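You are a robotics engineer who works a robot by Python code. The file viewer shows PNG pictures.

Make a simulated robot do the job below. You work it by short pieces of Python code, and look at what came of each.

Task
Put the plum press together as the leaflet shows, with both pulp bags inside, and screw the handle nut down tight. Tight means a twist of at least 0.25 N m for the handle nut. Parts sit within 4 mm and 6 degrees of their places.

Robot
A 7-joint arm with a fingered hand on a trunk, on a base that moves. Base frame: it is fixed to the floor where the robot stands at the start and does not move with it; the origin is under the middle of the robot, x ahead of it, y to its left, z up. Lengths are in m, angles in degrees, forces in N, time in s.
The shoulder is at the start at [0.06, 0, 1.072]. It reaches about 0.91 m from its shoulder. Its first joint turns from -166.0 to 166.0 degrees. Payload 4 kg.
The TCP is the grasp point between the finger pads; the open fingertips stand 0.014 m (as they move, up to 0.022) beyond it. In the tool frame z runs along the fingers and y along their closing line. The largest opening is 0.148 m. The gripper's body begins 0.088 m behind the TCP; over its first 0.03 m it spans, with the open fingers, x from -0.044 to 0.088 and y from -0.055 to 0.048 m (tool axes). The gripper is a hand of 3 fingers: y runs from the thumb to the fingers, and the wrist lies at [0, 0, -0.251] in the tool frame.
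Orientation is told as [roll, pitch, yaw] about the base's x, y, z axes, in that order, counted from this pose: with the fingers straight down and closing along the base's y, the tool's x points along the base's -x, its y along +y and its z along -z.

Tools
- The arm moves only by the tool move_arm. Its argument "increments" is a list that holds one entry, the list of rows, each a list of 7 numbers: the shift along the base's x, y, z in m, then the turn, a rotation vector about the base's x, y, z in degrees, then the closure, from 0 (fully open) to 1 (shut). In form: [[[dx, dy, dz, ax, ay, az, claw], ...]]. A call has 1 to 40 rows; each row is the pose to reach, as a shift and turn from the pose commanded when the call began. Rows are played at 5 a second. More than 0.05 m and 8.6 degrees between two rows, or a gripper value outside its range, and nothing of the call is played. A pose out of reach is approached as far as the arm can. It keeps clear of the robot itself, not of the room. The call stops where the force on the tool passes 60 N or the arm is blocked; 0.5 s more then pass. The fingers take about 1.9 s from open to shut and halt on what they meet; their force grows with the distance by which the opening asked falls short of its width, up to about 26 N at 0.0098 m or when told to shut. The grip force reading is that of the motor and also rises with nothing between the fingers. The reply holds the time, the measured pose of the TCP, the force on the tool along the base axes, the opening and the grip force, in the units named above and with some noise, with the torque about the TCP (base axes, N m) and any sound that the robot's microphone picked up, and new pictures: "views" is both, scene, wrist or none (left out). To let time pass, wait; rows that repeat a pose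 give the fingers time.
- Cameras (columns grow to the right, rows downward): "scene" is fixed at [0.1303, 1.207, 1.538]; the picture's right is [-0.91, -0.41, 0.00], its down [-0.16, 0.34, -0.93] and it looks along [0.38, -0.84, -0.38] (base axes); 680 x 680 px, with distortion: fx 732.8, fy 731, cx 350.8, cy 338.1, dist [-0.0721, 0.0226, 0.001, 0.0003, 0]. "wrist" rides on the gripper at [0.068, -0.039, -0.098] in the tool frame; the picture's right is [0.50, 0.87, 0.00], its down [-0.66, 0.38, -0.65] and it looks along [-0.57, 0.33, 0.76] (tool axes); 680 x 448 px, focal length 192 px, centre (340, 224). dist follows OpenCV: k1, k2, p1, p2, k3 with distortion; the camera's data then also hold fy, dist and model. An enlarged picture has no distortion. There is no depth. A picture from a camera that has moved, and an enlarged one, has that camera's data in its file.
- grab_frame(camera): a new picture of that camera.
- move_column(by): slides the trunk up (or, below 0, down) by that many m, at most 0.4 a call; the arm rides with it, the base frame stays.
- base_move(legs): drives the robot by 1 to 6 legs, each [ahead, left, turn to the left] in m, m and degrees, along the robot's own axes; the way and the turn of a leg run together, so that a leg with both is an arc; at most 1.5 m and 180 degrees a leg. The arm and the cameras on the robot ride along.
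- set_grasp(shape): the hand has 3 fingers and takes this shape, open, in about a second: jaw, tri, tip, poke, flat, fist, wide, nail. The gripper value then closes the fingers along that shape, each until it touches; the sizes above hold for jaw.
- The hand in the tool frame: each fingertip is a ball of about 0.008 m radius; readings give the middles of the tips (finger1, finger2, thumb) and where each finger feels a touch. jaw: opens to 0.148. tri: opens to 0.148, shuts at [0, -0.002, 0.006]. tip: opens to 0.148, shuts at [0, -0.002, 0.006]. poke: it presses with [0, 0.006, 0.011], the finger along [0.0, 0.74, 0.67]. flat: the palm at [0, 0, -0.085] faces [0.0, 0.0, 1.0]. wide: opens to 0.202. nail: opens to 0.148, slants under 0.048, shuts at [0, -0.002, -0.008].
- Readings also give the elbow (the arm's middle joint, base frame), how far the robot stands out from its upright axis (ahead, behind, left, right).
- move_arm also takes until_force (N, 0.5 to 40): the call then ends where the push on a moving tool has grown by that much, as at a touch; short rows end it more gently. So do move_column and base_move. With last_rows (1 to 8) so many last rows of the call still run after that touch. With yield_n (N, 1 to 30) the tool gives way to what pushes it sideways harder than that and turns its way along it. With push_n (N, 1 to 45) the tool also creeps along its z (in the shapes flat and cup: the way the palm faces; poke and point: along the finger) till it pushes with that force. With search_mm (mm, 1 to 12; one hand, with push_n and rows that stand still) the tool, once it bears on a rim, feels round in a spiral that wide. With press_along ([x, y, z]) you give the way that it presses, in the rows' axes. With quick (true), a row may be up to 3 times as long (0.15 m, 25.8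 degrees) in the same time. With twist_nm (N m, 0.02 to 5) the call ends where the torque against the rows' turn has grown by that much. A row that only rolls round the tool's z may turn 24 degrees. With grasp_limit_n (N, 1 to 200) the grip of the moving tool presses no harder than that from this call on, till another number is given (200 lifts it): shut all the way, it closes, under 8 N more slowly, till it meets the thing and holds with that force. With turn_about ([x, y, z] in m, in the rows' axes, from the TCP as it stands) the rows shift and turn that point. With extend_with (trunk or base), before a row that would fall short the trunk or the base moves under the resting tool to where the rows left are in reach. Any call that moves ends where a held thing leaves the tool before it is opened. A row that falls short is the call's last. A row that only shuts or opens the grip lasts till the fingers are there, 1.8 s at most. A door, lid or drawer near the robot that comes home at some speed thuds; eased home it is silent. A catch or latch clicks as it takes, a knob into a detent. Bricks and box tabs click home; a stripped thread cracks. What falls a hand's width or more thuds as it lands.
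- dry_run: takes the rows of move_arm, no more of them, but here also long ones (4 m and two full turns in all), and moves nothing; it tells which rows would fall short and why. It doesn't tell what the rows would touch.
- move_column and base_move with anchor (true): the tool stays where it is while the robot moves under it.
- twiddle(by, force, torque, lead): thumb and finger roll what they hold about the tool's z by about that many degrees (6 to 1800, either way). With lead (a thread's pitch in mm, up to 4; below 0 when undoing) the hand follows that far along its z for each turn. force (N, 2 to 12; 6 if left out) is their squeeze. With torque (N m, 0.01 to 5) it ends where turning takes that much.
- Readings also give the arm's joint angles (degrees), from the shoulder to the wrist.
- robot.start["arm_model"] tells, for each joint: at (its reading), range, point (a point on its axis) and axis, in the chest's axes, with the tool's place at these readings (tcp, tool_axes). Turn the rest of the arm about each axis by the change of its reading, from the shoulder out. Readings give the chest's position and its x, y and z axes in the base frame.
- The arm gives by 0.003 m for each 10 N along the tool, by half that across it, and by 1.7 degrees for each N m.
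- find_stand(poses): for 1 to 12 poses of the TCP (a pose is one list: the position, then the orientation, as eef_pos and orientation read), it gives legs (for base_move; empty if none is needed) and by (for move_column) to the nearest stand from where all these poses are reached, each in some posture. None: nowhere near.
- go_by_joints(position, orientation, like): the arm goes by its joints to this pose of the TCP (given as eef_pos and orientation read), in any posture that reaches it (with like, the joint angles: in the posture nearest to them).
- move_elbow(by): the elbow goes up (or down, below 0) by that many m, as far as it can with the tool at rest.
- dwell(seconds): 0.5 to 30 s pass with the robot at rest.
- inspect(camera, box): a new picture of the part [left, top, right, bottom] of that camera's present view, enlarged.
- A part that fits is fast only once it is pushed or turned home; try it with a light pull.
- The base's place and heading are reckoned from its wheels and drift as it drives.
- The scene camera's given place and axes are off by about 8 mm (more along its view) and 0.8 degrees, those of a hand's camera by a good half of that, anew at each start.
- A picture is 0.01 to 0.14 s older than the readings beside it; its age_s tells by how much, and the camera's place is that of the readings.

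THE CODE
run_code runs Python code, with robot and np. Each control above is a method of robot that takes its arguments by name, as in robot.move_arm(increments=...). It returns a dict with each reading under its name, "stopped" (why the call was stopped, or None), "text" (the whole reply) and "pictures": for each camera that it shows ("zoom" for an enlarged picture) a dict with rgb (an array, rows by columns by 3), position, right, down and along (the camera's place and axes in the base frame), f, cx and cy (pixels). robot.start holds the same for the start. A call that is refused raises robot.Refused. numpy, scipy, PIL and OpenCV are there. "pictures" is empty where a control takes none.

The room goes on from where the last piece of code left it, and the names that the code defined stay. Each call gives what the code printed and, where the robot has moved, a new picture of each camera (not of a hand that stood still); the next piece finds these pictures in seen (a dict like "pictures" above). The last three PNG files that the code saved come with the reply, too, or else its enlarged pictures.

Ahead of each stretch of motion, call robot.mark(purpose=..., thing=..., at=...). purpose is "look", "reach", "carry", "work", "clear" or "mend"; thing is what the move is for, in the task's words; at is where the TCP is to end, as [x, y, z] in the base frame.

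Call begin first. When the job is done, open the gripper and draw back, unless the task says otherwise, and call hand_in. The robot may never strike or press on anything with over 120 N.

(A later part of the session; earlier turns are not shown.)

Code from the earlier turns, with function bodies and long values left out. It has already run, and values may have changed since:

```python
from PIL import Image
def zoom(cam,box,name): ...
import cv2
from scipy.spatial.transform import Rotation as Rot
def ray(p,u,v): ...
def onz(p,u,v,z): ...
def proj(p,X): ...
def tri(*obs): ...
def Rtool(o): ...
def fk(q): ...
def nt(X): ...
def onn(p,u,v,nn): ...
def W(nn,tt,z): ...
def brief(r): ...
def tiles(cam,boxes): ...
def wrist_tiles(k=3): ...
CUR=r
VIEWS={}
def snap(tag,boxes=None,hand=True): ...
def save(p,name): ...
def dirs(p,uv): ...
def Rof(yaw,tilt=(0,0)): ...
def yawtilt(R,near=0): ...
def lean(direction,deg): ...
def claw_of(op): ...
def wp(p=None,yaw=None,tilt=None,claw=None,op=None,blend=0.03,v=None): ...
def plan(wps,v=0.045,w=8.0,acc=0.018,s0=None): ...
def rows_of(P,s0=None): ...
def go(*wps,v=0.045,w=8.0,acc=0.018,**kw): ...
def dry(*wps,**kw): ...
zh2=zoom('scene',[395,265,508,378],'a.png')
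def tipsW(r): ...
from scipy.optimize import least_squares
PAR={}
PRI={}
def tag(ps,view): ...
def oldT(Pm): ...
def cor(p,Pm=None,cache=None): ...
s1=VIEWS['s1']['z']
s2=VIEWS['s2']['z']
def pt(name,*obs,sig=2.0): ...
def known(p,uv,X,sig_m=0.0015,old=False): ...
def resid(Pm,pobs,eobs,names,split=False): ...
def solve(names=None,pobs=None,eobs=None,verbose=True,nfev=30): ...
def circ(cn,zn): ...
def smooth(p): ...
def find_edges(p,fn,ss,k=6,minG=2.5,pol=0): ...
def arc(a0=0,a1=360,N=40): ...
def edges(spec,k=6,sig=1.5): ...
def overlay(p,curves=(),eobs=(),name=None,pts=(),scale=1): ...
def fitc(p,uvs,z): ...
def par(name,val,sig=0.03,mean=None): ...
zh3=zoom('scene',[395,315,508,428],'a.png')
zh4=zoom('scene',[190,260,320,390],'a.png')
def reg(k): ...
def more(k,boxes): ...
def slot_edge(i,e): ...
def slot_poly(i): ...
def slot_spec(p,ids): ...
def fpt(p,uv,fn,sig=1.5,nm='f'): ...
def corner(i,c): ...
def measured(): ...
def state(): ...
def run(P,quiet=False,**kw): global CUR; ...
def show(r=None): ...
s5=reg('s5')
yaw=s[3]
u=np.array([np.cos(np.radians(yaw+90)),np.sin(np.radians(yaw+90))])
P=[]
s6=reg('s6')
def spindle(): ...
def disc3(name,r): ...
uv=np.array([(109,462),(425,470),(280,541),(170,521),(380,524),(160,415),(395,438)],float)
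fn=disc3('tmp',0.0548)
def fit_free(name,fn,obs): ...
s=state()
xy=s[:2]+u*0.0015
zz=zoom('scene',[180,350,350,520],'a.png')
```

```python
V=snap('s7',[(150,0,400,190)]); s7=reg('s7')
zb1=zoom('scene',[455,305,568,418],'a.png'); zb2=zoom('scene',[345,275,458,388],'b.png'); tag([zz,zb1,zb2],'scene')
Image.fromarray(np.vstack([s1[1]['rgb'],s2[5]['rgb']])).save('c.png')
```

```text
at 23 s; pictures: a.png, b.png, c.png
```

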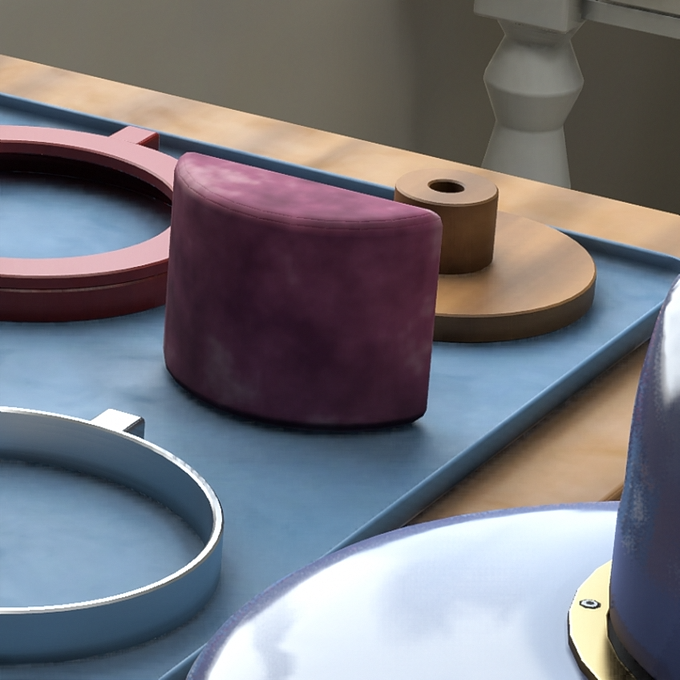

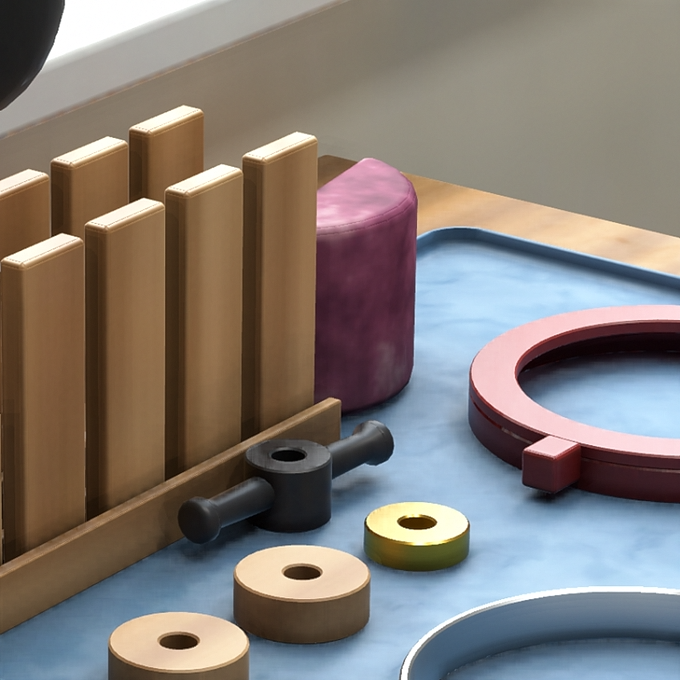

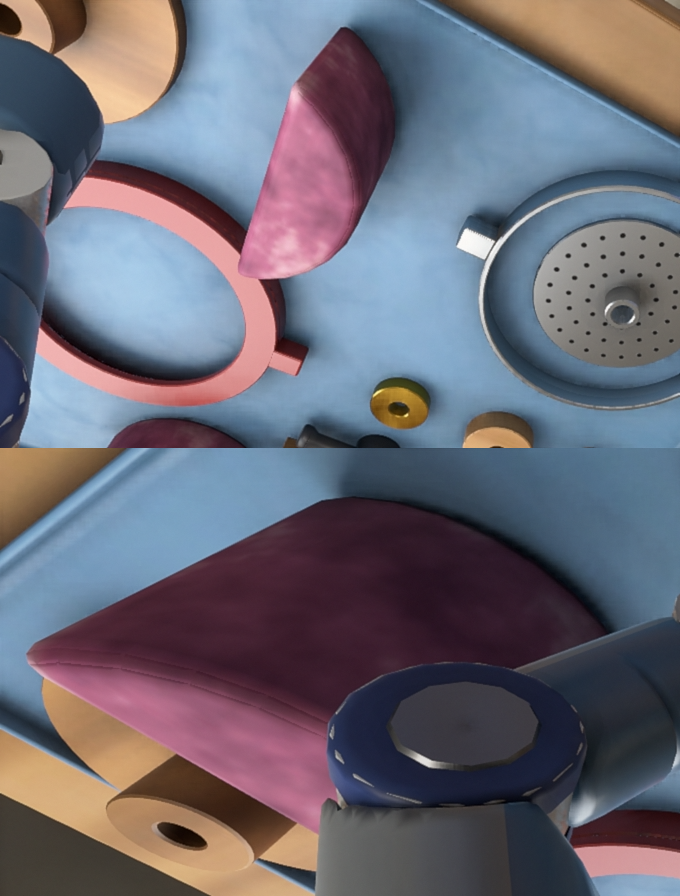

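```python
def T(*obs): return tri(*[(cor(p),u,v) for p,u,v in obs])
print('near corner top',T((zb1,438,214),(s1[1],296,92),(s2[5],32,210)))
print('far corner top',T((zb1,184,156),(s1[1],243,272)))
print('near corner bot',T((zb1,424,415),(s1[1],344,29)))
zt=0.943
for nm,p,L in (('flat',s1[1],[(290,98),(265,185),(239,268)]),('flat',s2[5],[(35,222),(180,304),(310,381)]),('flat',zb1,[(196,152),(310,180),(430,209)]),('arc',s1[1],[(318,118),(345,165),(356,205),(340,246),(300,272),(262,278)]),('arc',zb1,[(176,180),(230,208),(300,224),(370,226)])):
    print(nm,[nt(onz(cor(p),u_,v_,zt))[:2] for u_,v_ in L])
for nm,p,L in (('bot',s1[1],[(360,42),(385,75),(395,115)]),('bot',zb1,[(166,362),(200,400),(260,424),(340,430),(410,424)]),('bot',s2[5],[(350,50),(450,70),(540,120),(600,178)])):
    print(nm,[nt(onz(cor(p),u_,v_,0.867))[:2] for u_,v_ in L])
print('bag2 corner',T((zb2,364,160),(s1[3],19,187)))
for nm,p,L in (('flat',s1[3],[(22,191),(100,207),(180,221)]),('arc',s1[3],[(30,172),(70,163),(120,170),(160,190),(183,214)]),('flat',zb2,[(358,160),(320,188)]),('arc',zb2,[(385,163),(410,180),(414,200),(380,222),(330,233)])):
    print(nm,[nt(onz(cor(p),u_,v_,zt))[:2] for u_,v_ in L])
print('bot',[nt(onz(cor(s1[3]),u_,v_,0.867))[:2] for u_,v_ in [(80,92),(110,80),(150,81),(190,96),(222,125)]])
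zz=zoom('scene',[180,340,350,520],'a.png'); tag([zz],'scene')
_=overlay(zz,[spindle()]+[slot_poly(i) for i in range(10)],name='a.png');_=overlay(s7[0],[spindle()]+[slot_poly(i) for i in range(10)],name='b.png')
```

```text
near corner top (array([ 0.3949, -0.2788,  0.9473]), [0.001040521543629238, 0.0011176825210051338, 0.0006491035450381727])
far corner top (array([ 0.4937, -0.3036,  0.9462]), [0.00017606146846776207, 0.00017606146846754273])
near corner bot (array([ 0.3937, -0.2795,  0.8677]), [0.0011697690382194916, 0.0011697690382195716])
flat [array([ 0.4596, -0.1724]), array([ 0.5046, -0.1718]), array([ 0.5554, -0.1721])]
flat [array([ 0.4537, -0.1807]), array([ 0.4809, -0.18  ]), array([ 0.5111, -0.1808])]
flat [array([ 0.557 , -0.1837]), array([ 0.5091, -0.1836]), array([ 0.4606, -0.1838])]
arc [array([ 0.4623, -0.1598]), array([ 0.4774, -0.1433]), array([ 0.4941, -0.133 ]), array([ 0.5189, -0.1329]), array([ 0.543 , -0.1455]), array([ 0.5557, -0.1609])]
arc [array([ 0.5487, -0.1532]), array([ 0.5191, -0.1402]), array([ 0.4914, -0.1416]), array([ 0.4703, -0.1553])]
bot [array([ 0.455 , -0.1624]), array([ 0.4644, -0.1463]), array([ 0.4817, -0.1348])]
bot [array([ 0.5501, -0.1572]), array([ 0.5227, -0.1337]), array([ 0.4947, -0.128 ]), array([ 0.469 , -0.1412]), array([ 0.4511, -0.1617])]
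bot [array([ 0.4531, -0.1642]), array([ 0.4697, -0.1434]), array([ 0.4926, -0.1333]), array([ 0.5159, -0.1339])]
bag2 corner (array([ 0.7302, -0.427 ,  0.9461]), [0.0003113459152183636, 0.0003113459152187336])
flat [array([ 0.8224, -0.228 ]), array([ 0.8152, -0.1804]), array([ 0.8047, -0.1299])]
arc [array([ 0.7984, -0.2253]), array([ 0.776, -0.204]), array([ 0.7676, -0.1751]), array([ 0.7762, -0.1486]), array([ 0.7955, -0.1298])]
flat [array([ 0.822 , -0.2357]), array([ 0.8139, -0.1965])]
arc [array([ 0.8107, -0.2394]), array([ 0.7901, -0.2275]), array([ 0.7746, -0.2076]), array([ 0.7703, -0.1768]), array([ 0.7788, -0.1536])]
bot [array([ 0.8033, -0.2283]), array([ 0.7799, -0.2113]), array([ 0.7668, -0.1863]), array([ 0.7682, -0.1581]), array([ 0.788 , -0.1304])]
at 25 s; pictures: a.png, b.png
```

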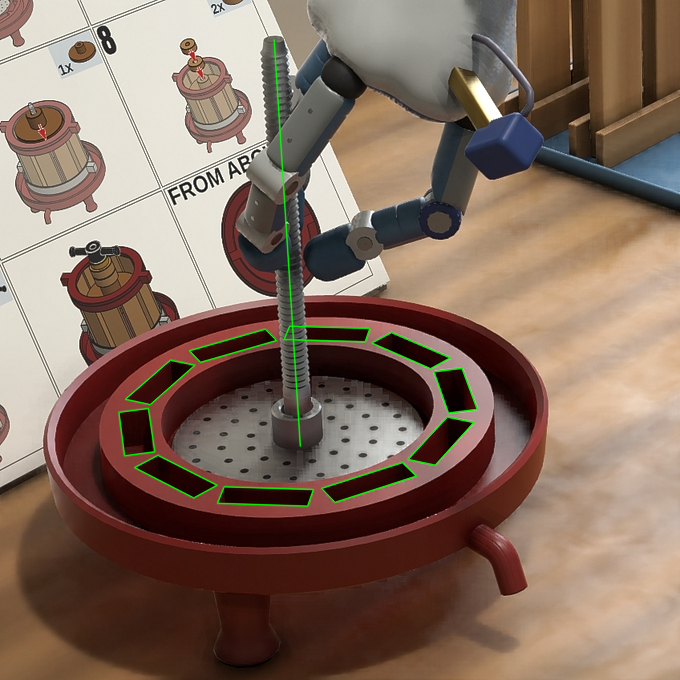

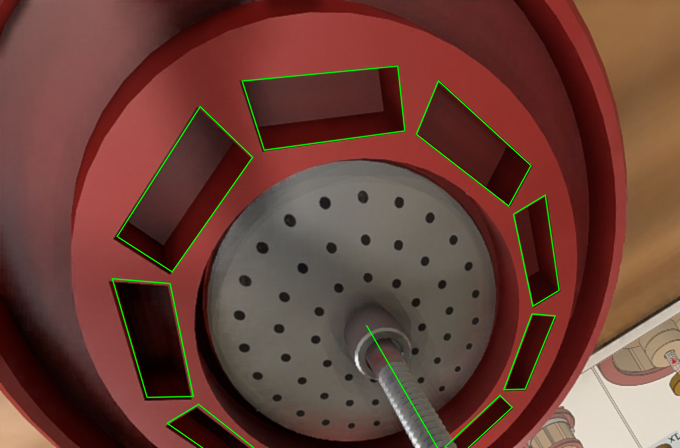

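```python
def in_tool_plane(p,uv,r,x=0.0095):
    R_=Rtool(r['orientation']);P_=np.array(r['eef_pos']); o,d=ray(cor(p),*uv); o=R_.T@(o-P_); d=R_.T@d
    return o+d*(x-o[0])/d[0]
for k,p,L in (('s2',zh2,[(496,377),(451,462),(425,262)]),('s3',zh3,[(502,353),(441,423),(455,235)]),('s4',zh4,[(459,252),(391,337),(420,90)])):
    r_=VIEWS[k]['cur']; print(k,r_['opening'],r_['fingertips'][2],[in_tool_plane(p,uv,r_) for uv in L])
def in_plane_z(p,uv,z):
    return onz(cor(p),*uv,z)
zt=0.947
B1=[onz(cor(p),u_,v_,zt)[:2] for p,L in ((s1[1],[(290,98),(265,185),(239,268)]),(s2[5],[(35,222),(180,304),(310,381)]),(zb1,[(196,152),(310,180),(430,209)])) for u_,v_ in L]
print(np.array([nt(np.r_[b,0])[:2] for b in B1]))
B2=[onz(cor(p),u_,v_,zt)[:2] for p,L in ((s1[3],[(22,191),(100,207),(180,221),(30,172),(70,163),(120,170),(160,190),(183,214)]),(zb2,[(358,160),(320,188),(385,163),(410,180)])) for u_,v_ in L]
print(np.array([nt(np.r_[b,0])[:2] for b in B2]))
print(fitc(s1[3],[(80,92),(110,80),(150,81),(190,96),(222,125)],0.868), fitc(s2[5],[(350,50),(450,70),(540,120),(600,178)],0.868), fitc(zb1,[(166,362),(200,400),(260,424),(340,430),(410,424)],0.866))
for k in ('sfl','sfr','sbl','sbr'): print(k,nt(PAR[k]))
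```

```text
s2 0.0699 [-0.0003, -0.0432, 0.0057] [array([ 0.0095, -0.0632, -0.0455]), array([ 0.0095, -0.0498, -0.0151]), array([ 0.0095, -0.0382, -0.0854])]
s3 0.0343 [0.0004, -0.0242, 0.0064] [array([ 0.0095, -0.0546, -0.0406]), array([ 0.0095, -0.0357, -0.0139]), array([ 0.0095, -0.0364, -0.0834])]
s4 0.0196 [0.0, -0.0185, 0.0043] [array([ 0.0095, -0.0494, -0.0376]), array([ 0.0095, -0.0282, -0.0114]), array([ 0.0095, -0.0406, -0.0867])]
[[ 0.4575 -0.1717]
 [ 0.5019 -0.1712]
 [ 0.5521 -0.1714]
 [ 0.4542 -0.1729]
 [ 0.4805 -0.1723]
 [ 0.5098 -0.173 ]
 [ 0.5521 -0.1743]
 [ 0.5045 -0.1741]
 [ 0.4564 -0.1744]]
[[ 0.8157 -0.2266]
 [ 0.8086 -0.1796]
 [ 0.7982 -0.1297]
 [ 0.792  -0.224 ]
 [ 0.77   -0.2029]
 [ 0.7616 -0.1744]
 [ 0.7701 -0.1482]
 [ 0.7892 -0.1296]
 [ 0.8153 -0.226 ]
 [ 0.8072 -0.187 ]
 [ 0.8041 -0.2296]
 [ 0.7836 -0.2178]]
(array([ 0.7503, -0.3761]), np.float64(0.05619729675698854)) (array([ 0.4396, -0.3065]), np.float64(0.05444608229676664)) (array([ 0.4398, -0.3065]), np.float64(0.05492445957123432))
sfl [0.7621 0.1008 0.998 ]
sfr [ 0.7633 -0.0955  0.9984]
sbl [0.8179 0.1006 0.9983]
sbr [ 0.8185 -0.0959  0.9982]
at 25 s; pictures: none, as the robot has not moved
```

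```python
def e2(a): return np.array([np.cos(np.radians(a)),np.sin(np.radians(a))])
bag2=dict(flat=W(0.8075,-0.1785,0)[:2],apex=175.6)
TB=16.0
def bag_grasp(b,side=0.0):
    a=e2(b['apex']); xy=b['flat']+a*(0.009+0.006*np.sin(np.radians(TB)))+e2(b['apex']+90)*side
    return np.r_[xy,0.9376]
g=bag_grasp(bag2,0.004); yawg=bag2['apex']+90-360; print(g,nt(g),yawg)
s=state()
w_=[wp(np.r_[s[:2],s[2]+0.004],op=0.036,blend=0.003),wp(np.r_[s[:2]-u*0.05,s[2]+0.035],op=0.05,blend=0.04),
    wp(W(0.66,-0.10,1.06),yaw=yawg,tilt=lean(bag2['apex'],20),op=0.086,blend=0.08),wp(g+np.r_[e2(bag2['apex'])*0.004,0.045],tilt=lean(bag2['apex'],TB))]
dry(*w_)
robot.mark(purpose='reach',thing='pulp bag',at=[float(x) for x in g])
r=go(*w_,grasp_limit_n=15)
V=snap('s8',[(220,110,440,255)]); VIEWS['s8']['scene']=zoom('scene',[340,240,480,380],'a.png'); s8=reg('s8')
```

```text
[ 0.7255 -0.3795  0.9376] [ 0.7977 -0.1843  0.9376] -94.39999999999998
22 rows
every row is in reach
fingertips at the last pose, as now bent (base frame): [[0.731, -0.368, 0.981], [0.728, -0.392, 0.981], [0.709, -0.38, 0.976]]
t 32.4 p [0.7201, -0.3795, 0.9833] yaw -94.5 tilt [ -1.1 -16. ] F [0.1, -0.6, -0.1] T [0.02, -0.02, 0.03] op 0.0856 gf 0.0 q [26.3, 66.8, -15.5, 35.4, 26.9, 68.2, -49.7] trunk 0.003
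   tips [[0.0432, 0.025, 0.0059], [-0.0437, 0.0249, 0.0062], [0.0003, -0.0516, 0.0065]]
   meas-cmd [-1.4 -0.4  0.7] [-0.1  0.2 -0. ]
at 32 s; pictures: scene, wrist, a.png
```

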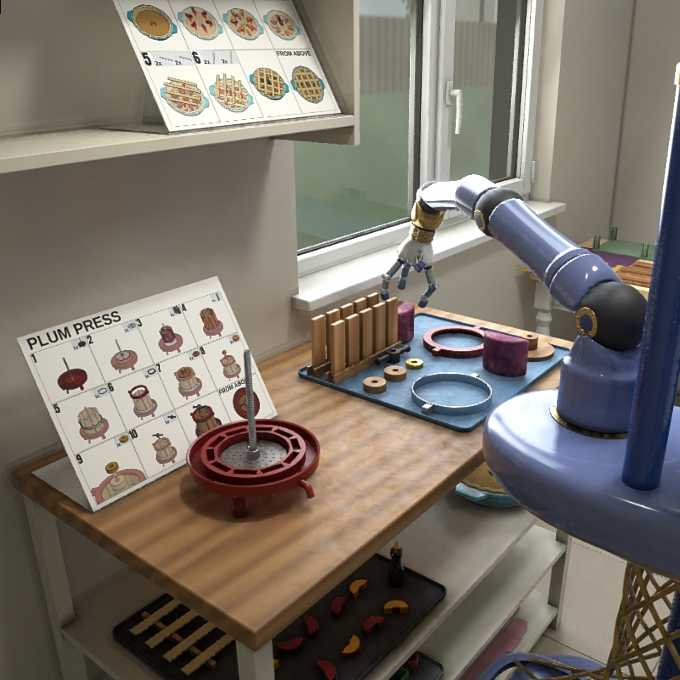

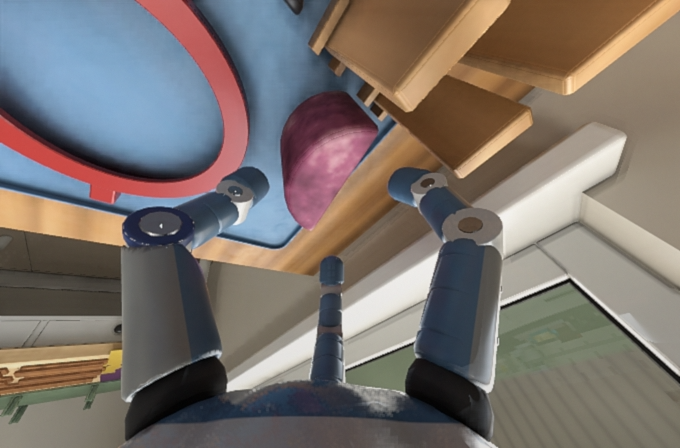

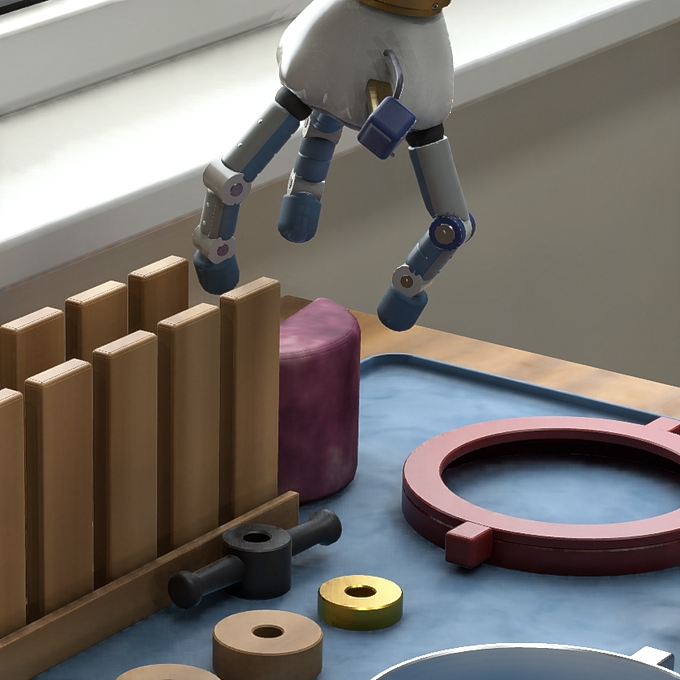

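```python
def bag_outline(flat,apex,z,R=0.055,d=0.0125):
    a=e2(apex); c=flat-a*d; h=np.degrees(np.arccos(d/R)); L=[np.r_[c+R*e2(apex+x),z] for x in np.linspace(-h,h,40)]
    return np.array(L+[L[0]])
def rect(c,ang,w,th,z):
    a=e2(ang);b=e2(ang+90); return np.array([np.r_[c+a*x*th/2+b*y*w/2,z] for x,y in [(-1,-1),(1,-1),(1,1),(-1,1),(-1,-1)]])
more('s8',[(270,70,420,240),(370,20,600,190)])
STV=[(PAR[a][:2]+(PAR[b][:2]-PAR[a][:2])*i/4) for a,b in (('sfl','sfr'),('sbl','sbr')) for i in range(5)]
cv=[bag_outline(bag2['flat'],bag2['apex'],z) for z in (0.947,0.865)]+[rect(c,-14.5,0.035,0.0105,0.9985) for c in STV]
Image.fromarray(np.vstack([overlay(s8[1],cv),overlay(s8[2],cv)])).save('a.png')
_=overlay(VIEWS['s8']['scene'],cv,name='b.png',pts=tipsW(CUR))
```

```text
at 32 s; pictures: a.png, b.png
```

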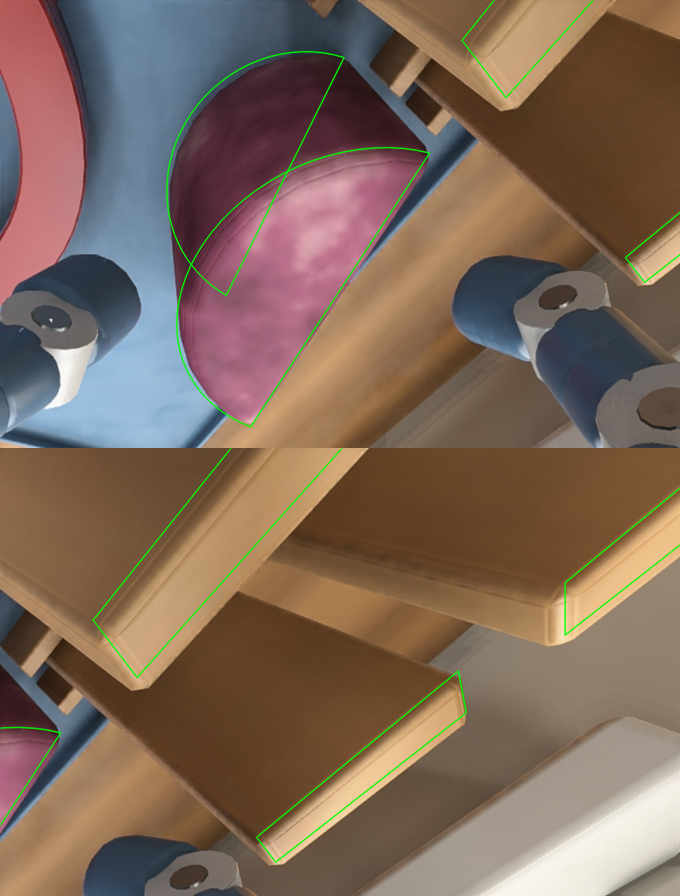

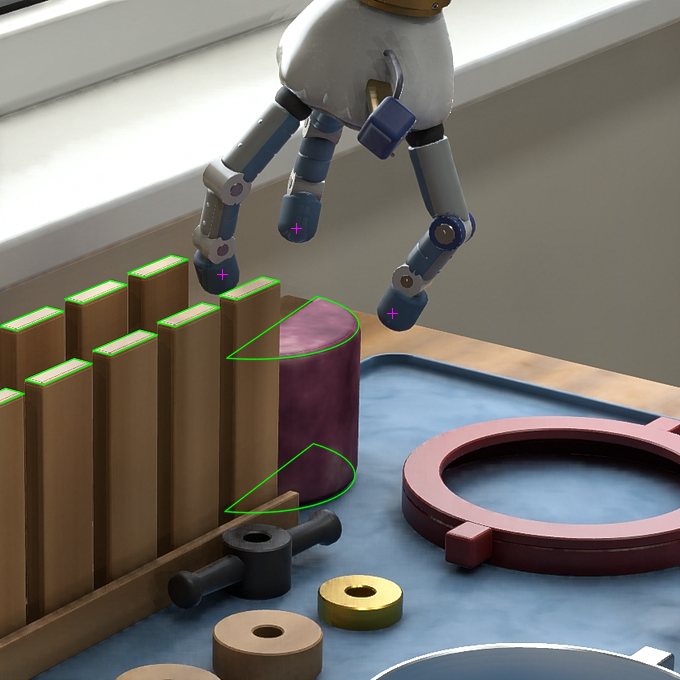

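```python
gg=g+np.array([0.001,0.0002,-0.0005])
r=go(wp(gg+np.array([0,0,0.025]),blend=0.01),wp(gg),v=0.02)
s=state(); s[6]=1.0
r=run(np.array([s,s]),grasp_limit_n=15)
V=snap('s9',[(220,100,440,290)]); VIEWS['s9']['scene']=zoom('scene',[340,250,480,390],'a.png'); s9=reg('s9')
cv=[bag_outline(bag2['flat'],bag2['apex'],z) for z in (0.947,0.865)]
_=overlay(s9[0],cv,name='b.png');_=overlay(VIEWS['s9']['scene'],cv,name='a.png')
```

```text
t 33.4 p [0.7285, -0.3804, 0.9385] yaw -94.5 tilt [ -1.2 -16. ] F [-0.2, -0.2, 0.2] T [0.01, 0.03, 0.03] op 0.0856 gf 0.1 q [26.2, 71.0, -14.7, 34.7, 27.0, 64.4, -50.0] trunk 0.003
   tips [[0.0432, 0.025, 0.0059], [-0.0437, 0.0249, 0.0062], [0.0003, -0.0516, 0.0065]]
   meas-cmd [ 2.  -1.1  1.4] [-0.1  0.1 -0. ]
t 35.5 p [0.7286, -0.3803, 0.9386] yaw -94.4 tilt [ -1.3 -15.9] F [0.7, 0.3, 1.2] T [-0.01, 0.05, 0.0] op 0.0533 gf 0.1 q [26.2, 71.0, -14.8, 34.7, 27.0, 64.5, -50.0] trunk 0.003
   tips [[0.0208, 0.0132, 0.007], [-0.0217, 0.013, 0.0054], [-0.0001, -0.046, 0.0053]]
   > mean force: [0.32, 0.13, 0.13]
   > touch: [[0.0209, 0.0078, 0.0046], [-0.0213, 0.0056, 0.0038], [0.0012, -0.0392, 0.0086]]
   meas-cmd [ 2.1 -1.   1.5] [ 0.  -0.1  0. ]
at 36 s; pictures: scene, wrist, b.png, a.png
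```

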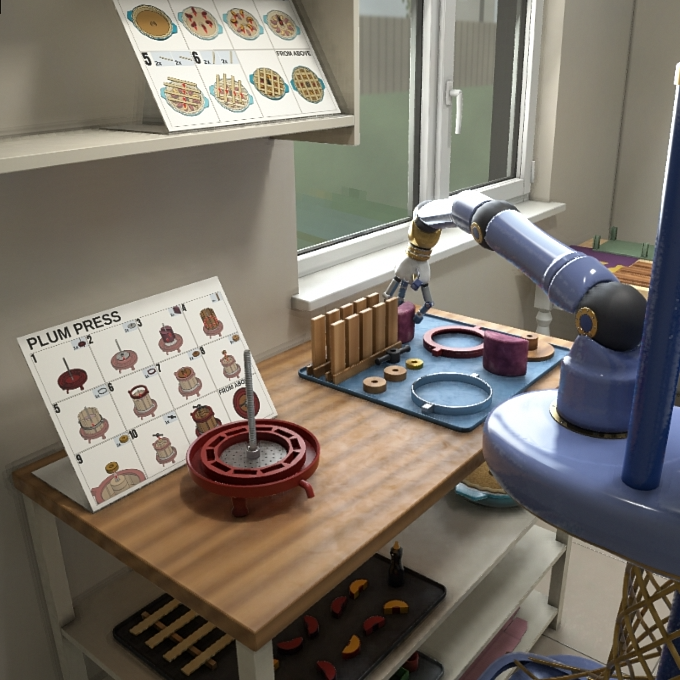

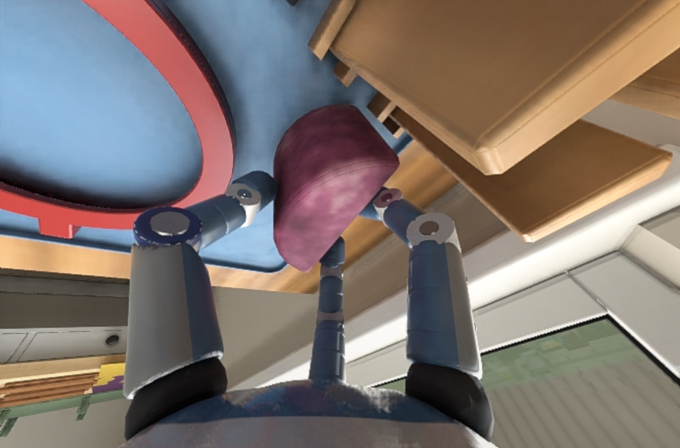

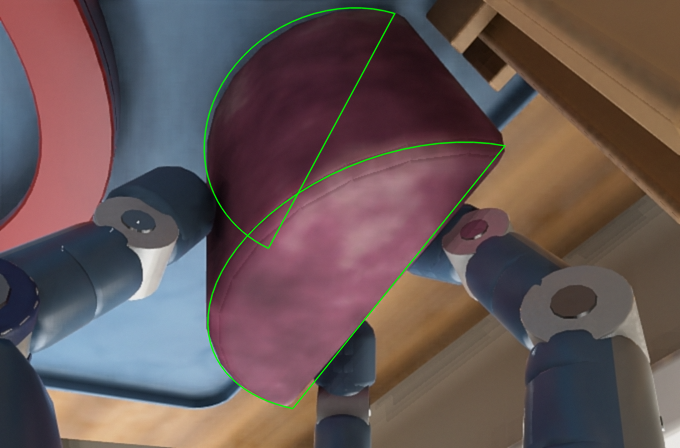

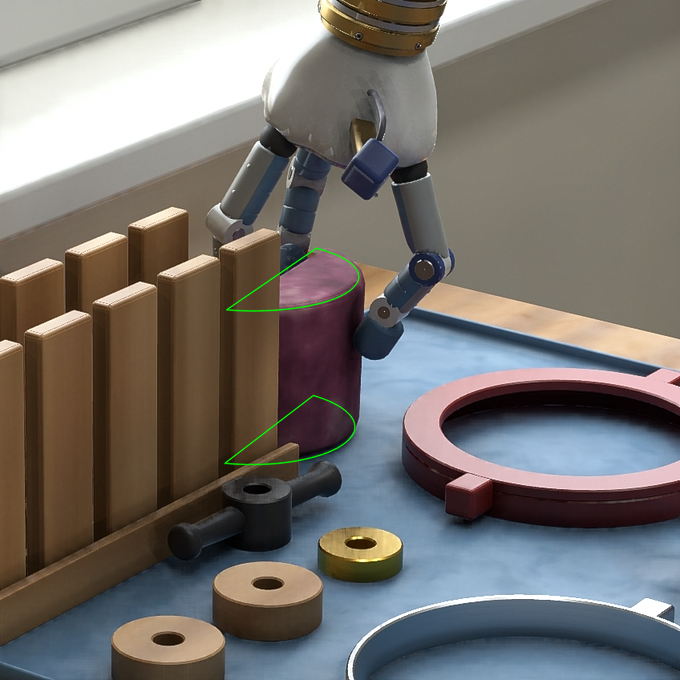

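```python
s=state()
robot.mark(purpose='carry',thing='pulp bag',at=[0.745,0.32,0.985])
r=run(np.array([s,s]),grasp_limit_n=15)
```

```text
t 36.4 p [0.7273, -0.3787, 0.9391] yaw -94.5 tilt [ -1.4 -15.9] F [1.9, 0.9, 2.2] T [0.05, 0.01, -0.03] op 0.05 gf 0.1 q [26.2, 71.0, -14.8, 34.7, 27.0, 64.5, -49.9] trunk 0.003
   tips [[0.0157, 0.0124, 0.0073], [-0.022, 0.012, 0.0059], [0.0, -0.0467, 0.0056]]
   > mean force: [1.65, 0.4, 1.71]
   > touch: [[0.0166, 0.007, 0.0069], -, [0.0006, -0.0396, 0.008]]
   meas-cmd [0.8 0.6 2. ] [-0.1 -0.1  0. ]
at 36 s; pictures: scene, wrist
```

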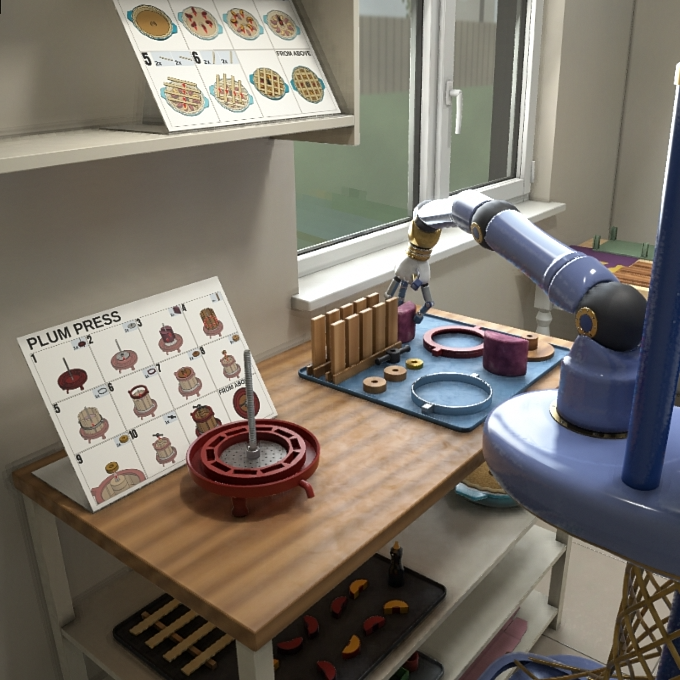

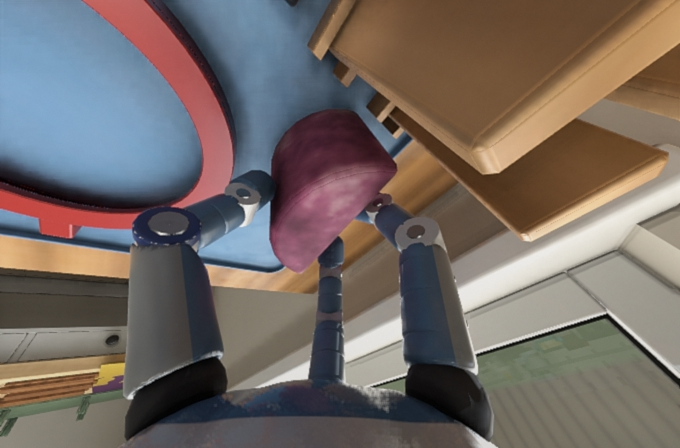

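```python
V=snap('s10',[(220,100,440,290)]); VIEWS['s10']['scene']=zoom('scene',[350,260,463,373],'a.png'); s10=reg('s10')
_=overlay(s10[0],cv,name='b.png');_=overlay(VIEWS['s10']['scene'],cv,name='a.png')
print(CUR['text'])
```

```text
clock: 36.4
eef_pos: [0.7273, -0.3787, 0.9391]
orientation: [16.0, -0.1, -94.5]
wrist_force: [1.9, 0.9, 2.2]
mean force: [1.65, 0.4, 1.71]
torque: [0.05, 0.01, -0.03]
opening: 0.05
grip_force: 0.1
shape: jaw
fingertips: [[0.0157, 0.0124, 0.0073], [-0.022, 0.012, 0.0059], [0.0, -0.0467, 0.0056]]
touch: [[0.0166, 0.007, 0.0069], -, [0.0006, -0.0396, 0.008]]
joint angles: [26.2, 71.0, -14.8, 34.7, 27.0, 64.5, -49.9]
elbow: [0.445, -0.1319, 1.2294]
joints allow a turn about the tool's z of: [230.0, -130.0]
trunk travel left (down, up): [-0.587, 0.003]
robot x, y, heading: [0.1443, 0.1076, -15.2]
stands out: [0.728, 0.34, 0.328, 0.385]
chest position: [0.1456, 0.1072, 1.1508]
chest axes: [[0.9651, -0.2618, -0.0001], [0.2618, 0.9651, -0.0002], [0.0001, 0.0001, 1.0]]
at 36 s; pictures: b.png, a.png
```

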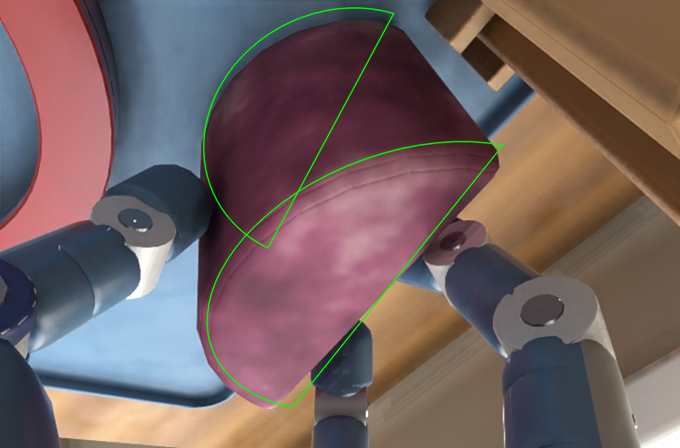

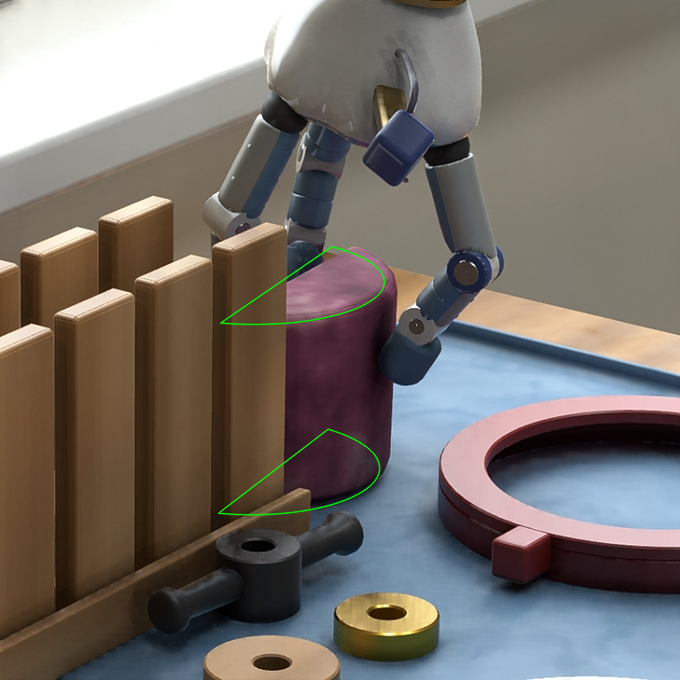

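```python
s=state()
r=run(np.array([s,s,s,s]))
```

```text
t 37.6 p [0.7257, -0.3798, 0.9397] yaw -94.5 tilt [ -1.1 -15.7] F [-1.2, 0.6, 1.2] T [0.02, 0.2, -0.01] op 0.0464 gf 15.2 q [26.2, 71.1, -14.9, 34.4, 26.8, 64.9, -49.7] trunk 0.003
   tips [[0.0013, 0.0074, 0.0043], [-0.0109, 0.0057, 0.0019], [0.0002, -0.048, 0.0066]]
   > mean force: [0.71, 0.93, 2.39]
   > touch: [[0.0023, 0.0041, 0.0025], [-0.0082, 0.0034, 0.0011], [-0.0006, -0.0427, 0.0067]]
   meas-cmd [-0.8 -0.5  2.6] [-0.1  0.1  0.3]
at 38 s; pictures: scene, wrist
```

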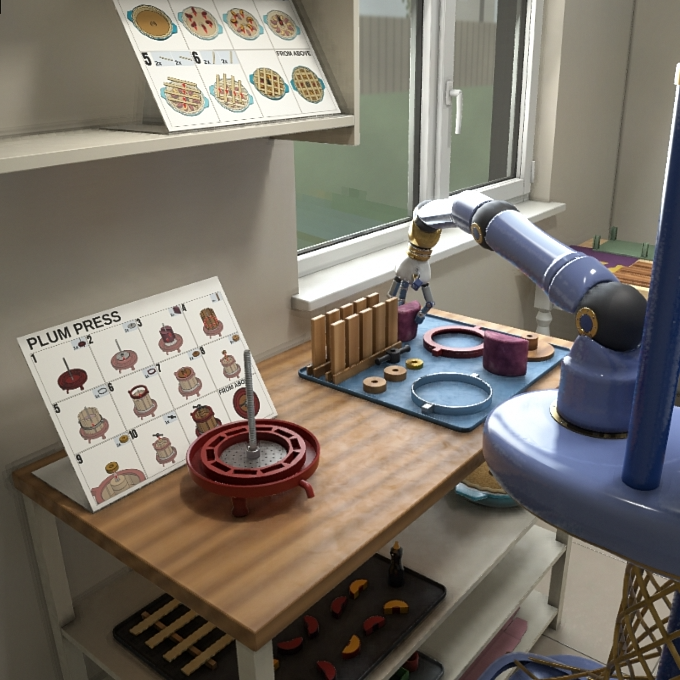

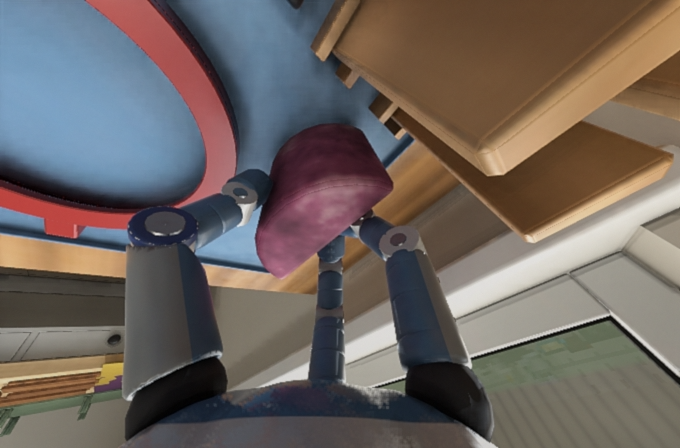

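```python
V=snap('s11',[(220,110,440,295)]); VIEWS['s11']['scene']=zoom('scene',[350,260,463,373],'a.png'); s11=reg('s11')
Image.fromarray(cv2.resize(s11[0]['rgb'],None,fx=1.5,fy=1.5,interpolation=cv2.INTER_CUBIC)).save('b.png')
```

```text
at 38 s; pictures: a.png, b.png
```

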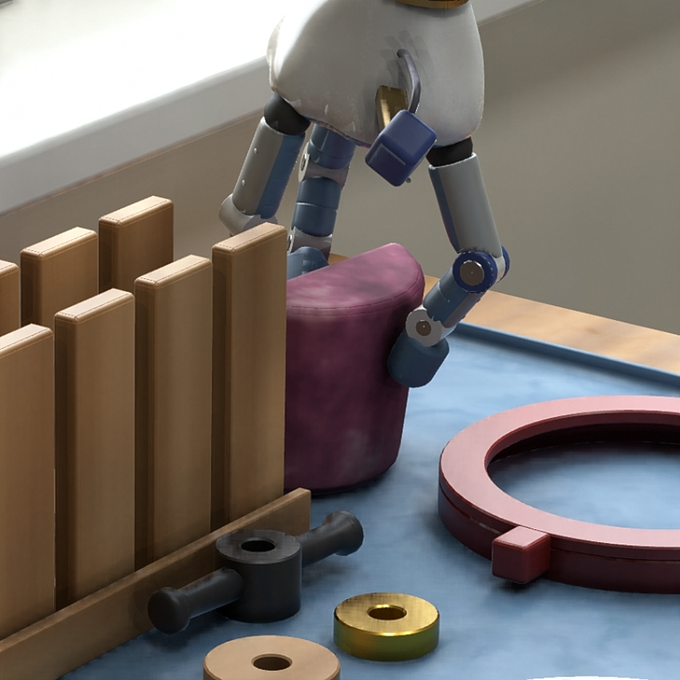

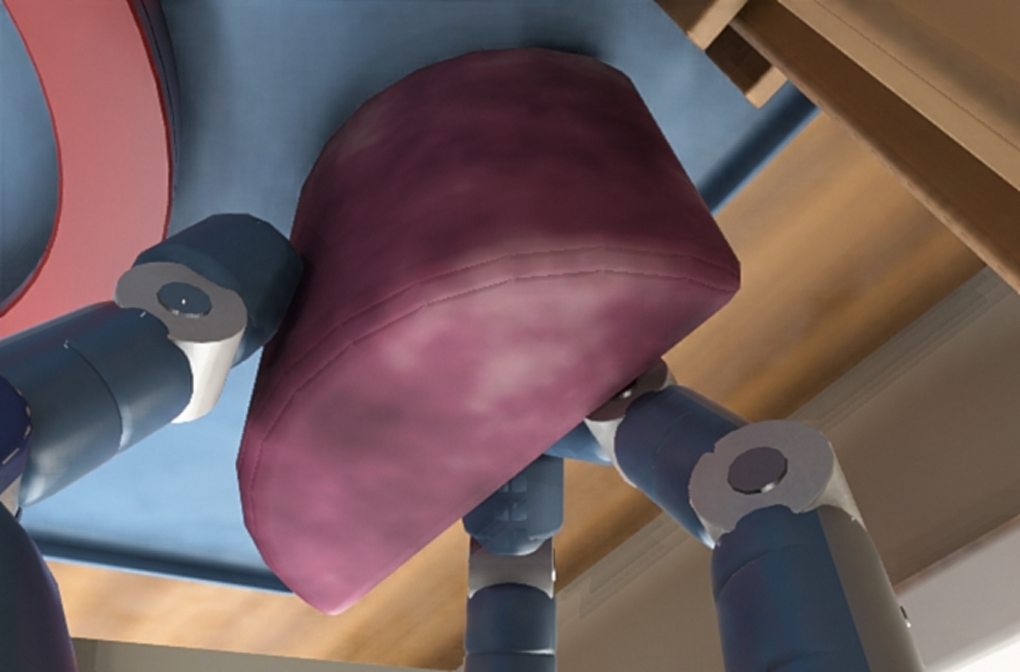

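```python
def ball(r):
    L=[(0,0,1),(0,0,-1)]+[(np.cos(a)*np.cos(e),np.sin(a)*np.cos(e),np.sin(e)) for e in np.radians([-60,-30,0,30,60]) for a in np.radians(np.arange(0,360,30))]
    return np.array(L)*r
def bag_model(R=0.055,d=0.0125,H=0.083,b=0.003):
    # origin: on the press axis at the bag's bottom; +x toward the apex
    h=np.arccos((d+b)/(R-b)); L=np.array([((R-b)*np.cos(x),(R-b)*np.sin(x),z) for x in np.linspace(-h,h,17) for z in (b,H-b)])
    return (L[:,None]+ball(b)[None]).reshape(-1,3)
BAG=bag_model()
def hull_px(p,X):
    uv=proj(cor(p) if 'view' in p else p,X); i=cv2.convexHull(uv.astype(np.float32),returnPoints=False)[:,0]; return uv[i]
def sd_poly(Hh,q):
    A=Hh;B=np.roll(Hh,-1,0);d=B-A;L=np.linalg.norm(d,axis=1)+1e-12; q=np.asarray(q,float)
    w=q[:,None]-A[None]; tt=np.clip((w*d).sum(-1)/L**2,0,1); dist=np.linalg.norm(w-tt[...,None]*d,axis=-1).min(1)
    cr=d[None,:,0]*w[...,1]-d[None,:,1]*w[...,0]; inside=(cr>=-1e-9).all(1)|(cr<=1e-9).all(1)
    return np.where(inside,-dist,dist)
def fit_sil(model,R0_,p0,obs,sig=(.02,.02,.02,.5,.5,.5)):
    obs=[(cor(p),np.array(q,float)) for p,q in obs]
    for q,_ in obs: q.pop('view')
    def pose(x): return Rot.from_rotvec(x[3:]).as_matrix()@R0_,p0+x[:3]
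    def res(x):
        R_,p_=pose(x); X=model@R_.T+p_
        return np.concatenate([sd_poly(hull_px(p,X),q)/2 for p,q in obs]+[x/np.array(sig)])
    s=least_squares(res,np.zeros(6),x_scale=[1e-3]*3+[.02]*3,loss='soft_l1')
    return (*pose(s.x),np.round(s.fun[:-6]*2,1))
def draw_hull(p,X,im=None):
    im=np.ascontiguousarray(p['rgb'].copy() if im is None else im); cv2.polylines(im,[np.round(hull_px(p,X)*16).astype(np.int32)],True,(0,255,0),1,cv2.LINE_AA,4); return im
Rz=lambda a: Rot.from_euler('z',a,degrees=True).as_matrix()
wq=np.array([(628,76),(700,198),(739,265),(738,288),(660,358),(570,432),(470,510),(380,586),(335,614),(290,586),(247,522),(238,465),(252,390),(298,210),(330,145),(400,82),(480,52),(560,50)])/1.5
sq=[(395,243),(340,261),(290,279),(420,265),(423,295),(405,410),(398,460),(370,480),(320,492)]
Rb,pb,e=fit_sil(BAG,Rz(175.6),np.r_[bag2['flat']-e2(175.6)*0.0125,0.865],[(s11[0],wq),(VIEWS['s11']['scene'],sq)])
print(e); print('axis',Rb[:,2],'apex',np.degrees(np.arctan2(Rb[1,0],Rb[0,0])),pb,'lowest',(BAG@Rb.T+pb)[:,2].min())
Rt=Rtool(CUR['orientation']);Pt=np.array(CUR['eef_pos'])
print('in tool: origin',Rt.T@(pb-Pt),'\n',Rt.T@Rb); print('tcp in bag',Rb.T@(Pt-pb), 'tips',(tipsW(CUR)-pb)@Rb)
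Image.fromarray(np.vstack([draw_hull(s11[0],BAG@Rb.T+pb),draw_hull(VIEWS['s11']['scene'],BAG@Rb.T+pb)])).save('a.png')
```

```text
[ 1.8  0.8 -0.1 -2.1  0.9  1.7  0.5  2.4 -1.  -1.3 -1.6 -0.8  0.5  0.2 -2.  -2.  -0.4  1.7  3.  -2.  -1.8  7.3  8.7  8.1  9.5  1.4 -1.5]
axis [-0.1253  0.0225  0.9919] apex 161.44451701562747 [ 0.7483 -0.3899  0.872 ] lowest 0.865407285428727
in tool: origin [-0.0084  0.0041  0.0714] 
 [[ 0.2407 -0.9705  0.0144]
 [-0.9606 -0.2361  0.1465]
 [-0.1388 -0.0491 -0.9891]]
tcp in bag [ 0.0159 -0.0037  0.0702] tips [[ 0.0085 -0.0069  0.067 ]
 [ 0.0076  0.0055  0.069 ]
 [ 0.0612  0.0071  0.0566]]
at 38 s; pictures: a.png
```

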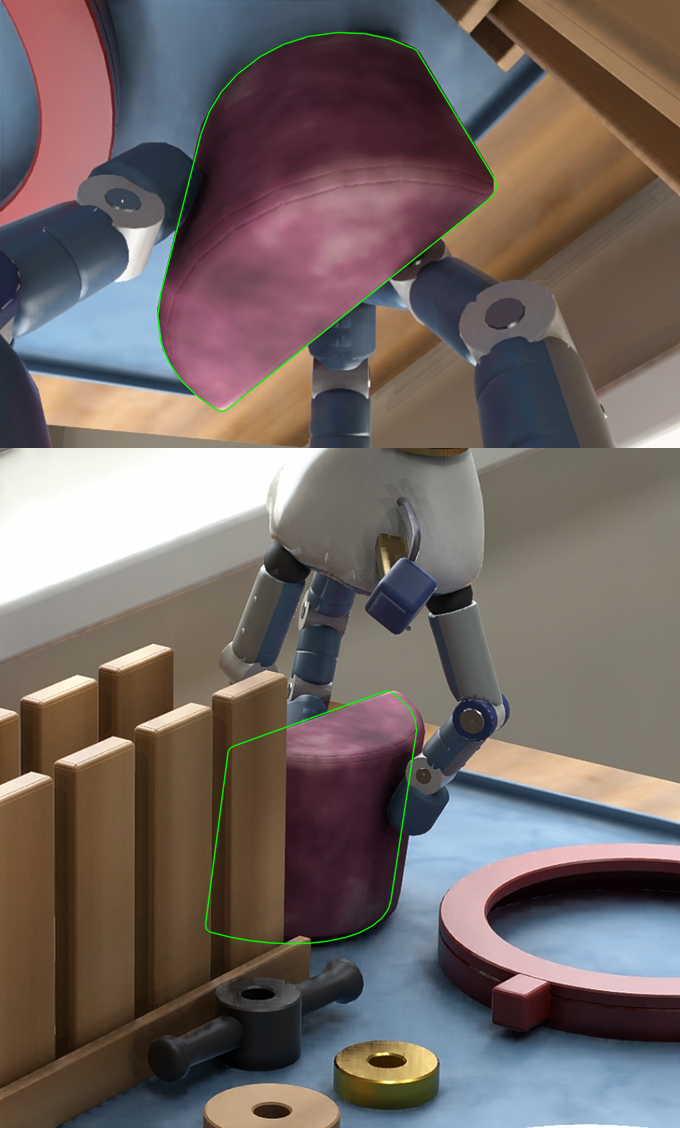

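```python
def in_tool(Ro,po,r=None):
    r=r or CUR; Rt=Rtool(r['orientation']); return Rt.T@Ro,Rt.T@(po-np.array(r['eef_pos']))
def tool_for(Rg,pg,H,near):
    Rt=Rg@H[0].T; y,tl=yawtilt(Rt,near); return pg-Rt@H[1],y,tl
HB=in_tool(Rb,pb)
SPOUT=np.degrees(PAR['slot'][0])+18
def bag_goal(apex,al,rad=0.053):
    Rg=Rot.from_rotvec(np.radians(np.r_[lean(apex,al),0])).as_matrix()@Rz(apex); X=BAG@Rg.T
    low=X[X[:,2]<X[:,2].min()+0.003]; ext=(low[:,:2]@e2(apex)).max()
    return Rg,np.r_[PAR['c_pr']+e2(apex)*(rad-ext),0.9118-X[:,2].min()]
Rg,pg=bag_goal(SPOUT,11); tp,ty,tt_=tool_for(Rg,pg,HB,-100); print(tp,ty,tt_,pg)
s=state(); print(nt(s[:3]))
w_=[wp(s[:3]+W(-0.004,-0.004,0.035),blend=0.02),wp(W(0.68,-0.18,1.03),blend=0.06),wp(W(0.56,0.25,1.04),yaw=ty,tilt=tt_,blend=0.1),
    wp(tp+np.r_[e2(SPOUT)*0.03,0.034],blend=0.03),wp(tp+np.r_[e2(SPOUT)*0.008,0.030])]
dry(*w_)
robot.mark(purpose='carry',thing='pulp bag',at=[float(x) for x in tp])
r=go(*w_)
V=snap('s12',[(200,60,460,290)]); VIEWS['s12']['scene']=zoom('scene',[185,335,345,495],'a.png'); s12=reg('s12')
def held(H,r=None):
    r=r or CUR; Rt=Rtool(r['orientation']); return Rt@H[0],Rt@H[1]+np.array(r['eef_pos'])
Rn,pn=held(HB)
im=overlay(s12[0],[spindle(),circ('c_pr','pr_ri')]); Image.fromarray(draw_hull(s12[0],BAG@Rn.T+pn,im)).save('b.png')
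Image.fromarray(draw_hull(VIEWS['s12']['scene'],BAG@Rn.T+pn)).save('a.png')
```

```text
[0.6954 0.3381 0.9876] -91.78302881831414 [ -2.4516 -19.0281] [0.7223 0.3266 0.9217]
[ 0.7986 -0.1839  0.9371]
21 rows
every row is in reach
fingertips at the last pose, as now bent (base frame): [[0.697, 0.34, 1.018], [0.694, 0.328, 1.02], [0.645, 0.34, 0.998]]
t 42.4 p [0.6908, 0.3394, 1.0198] yaw -91.6 tilt [ -2.5 -19.1] F [-0.1, 0.1, -1.9] T [0.0, -0.02, 0.0] op 0.0461 gf 15.2 q [-54.2, 30.5, -8.6, 97.4, -12.4, 38.0, 42.7] trunk 0.003
   tips [[0.0012, 0.0062, 0.0039], [-0.0111, 0.0048, 0.0017], [0.0002, -0.0489, 0.0061]]
   > touch: [[0.001, 0.0025, 0.0042], [-0.0082, 0.0017, 0.0022], [-0.0015, -0.0437, 0.0062]]
   meas-cmd [ 3.1 -0.9  2.2] [ 0.2 -0.  -0.1]
at 42 s; pictures: scene, wrist, b.png, a.png
```

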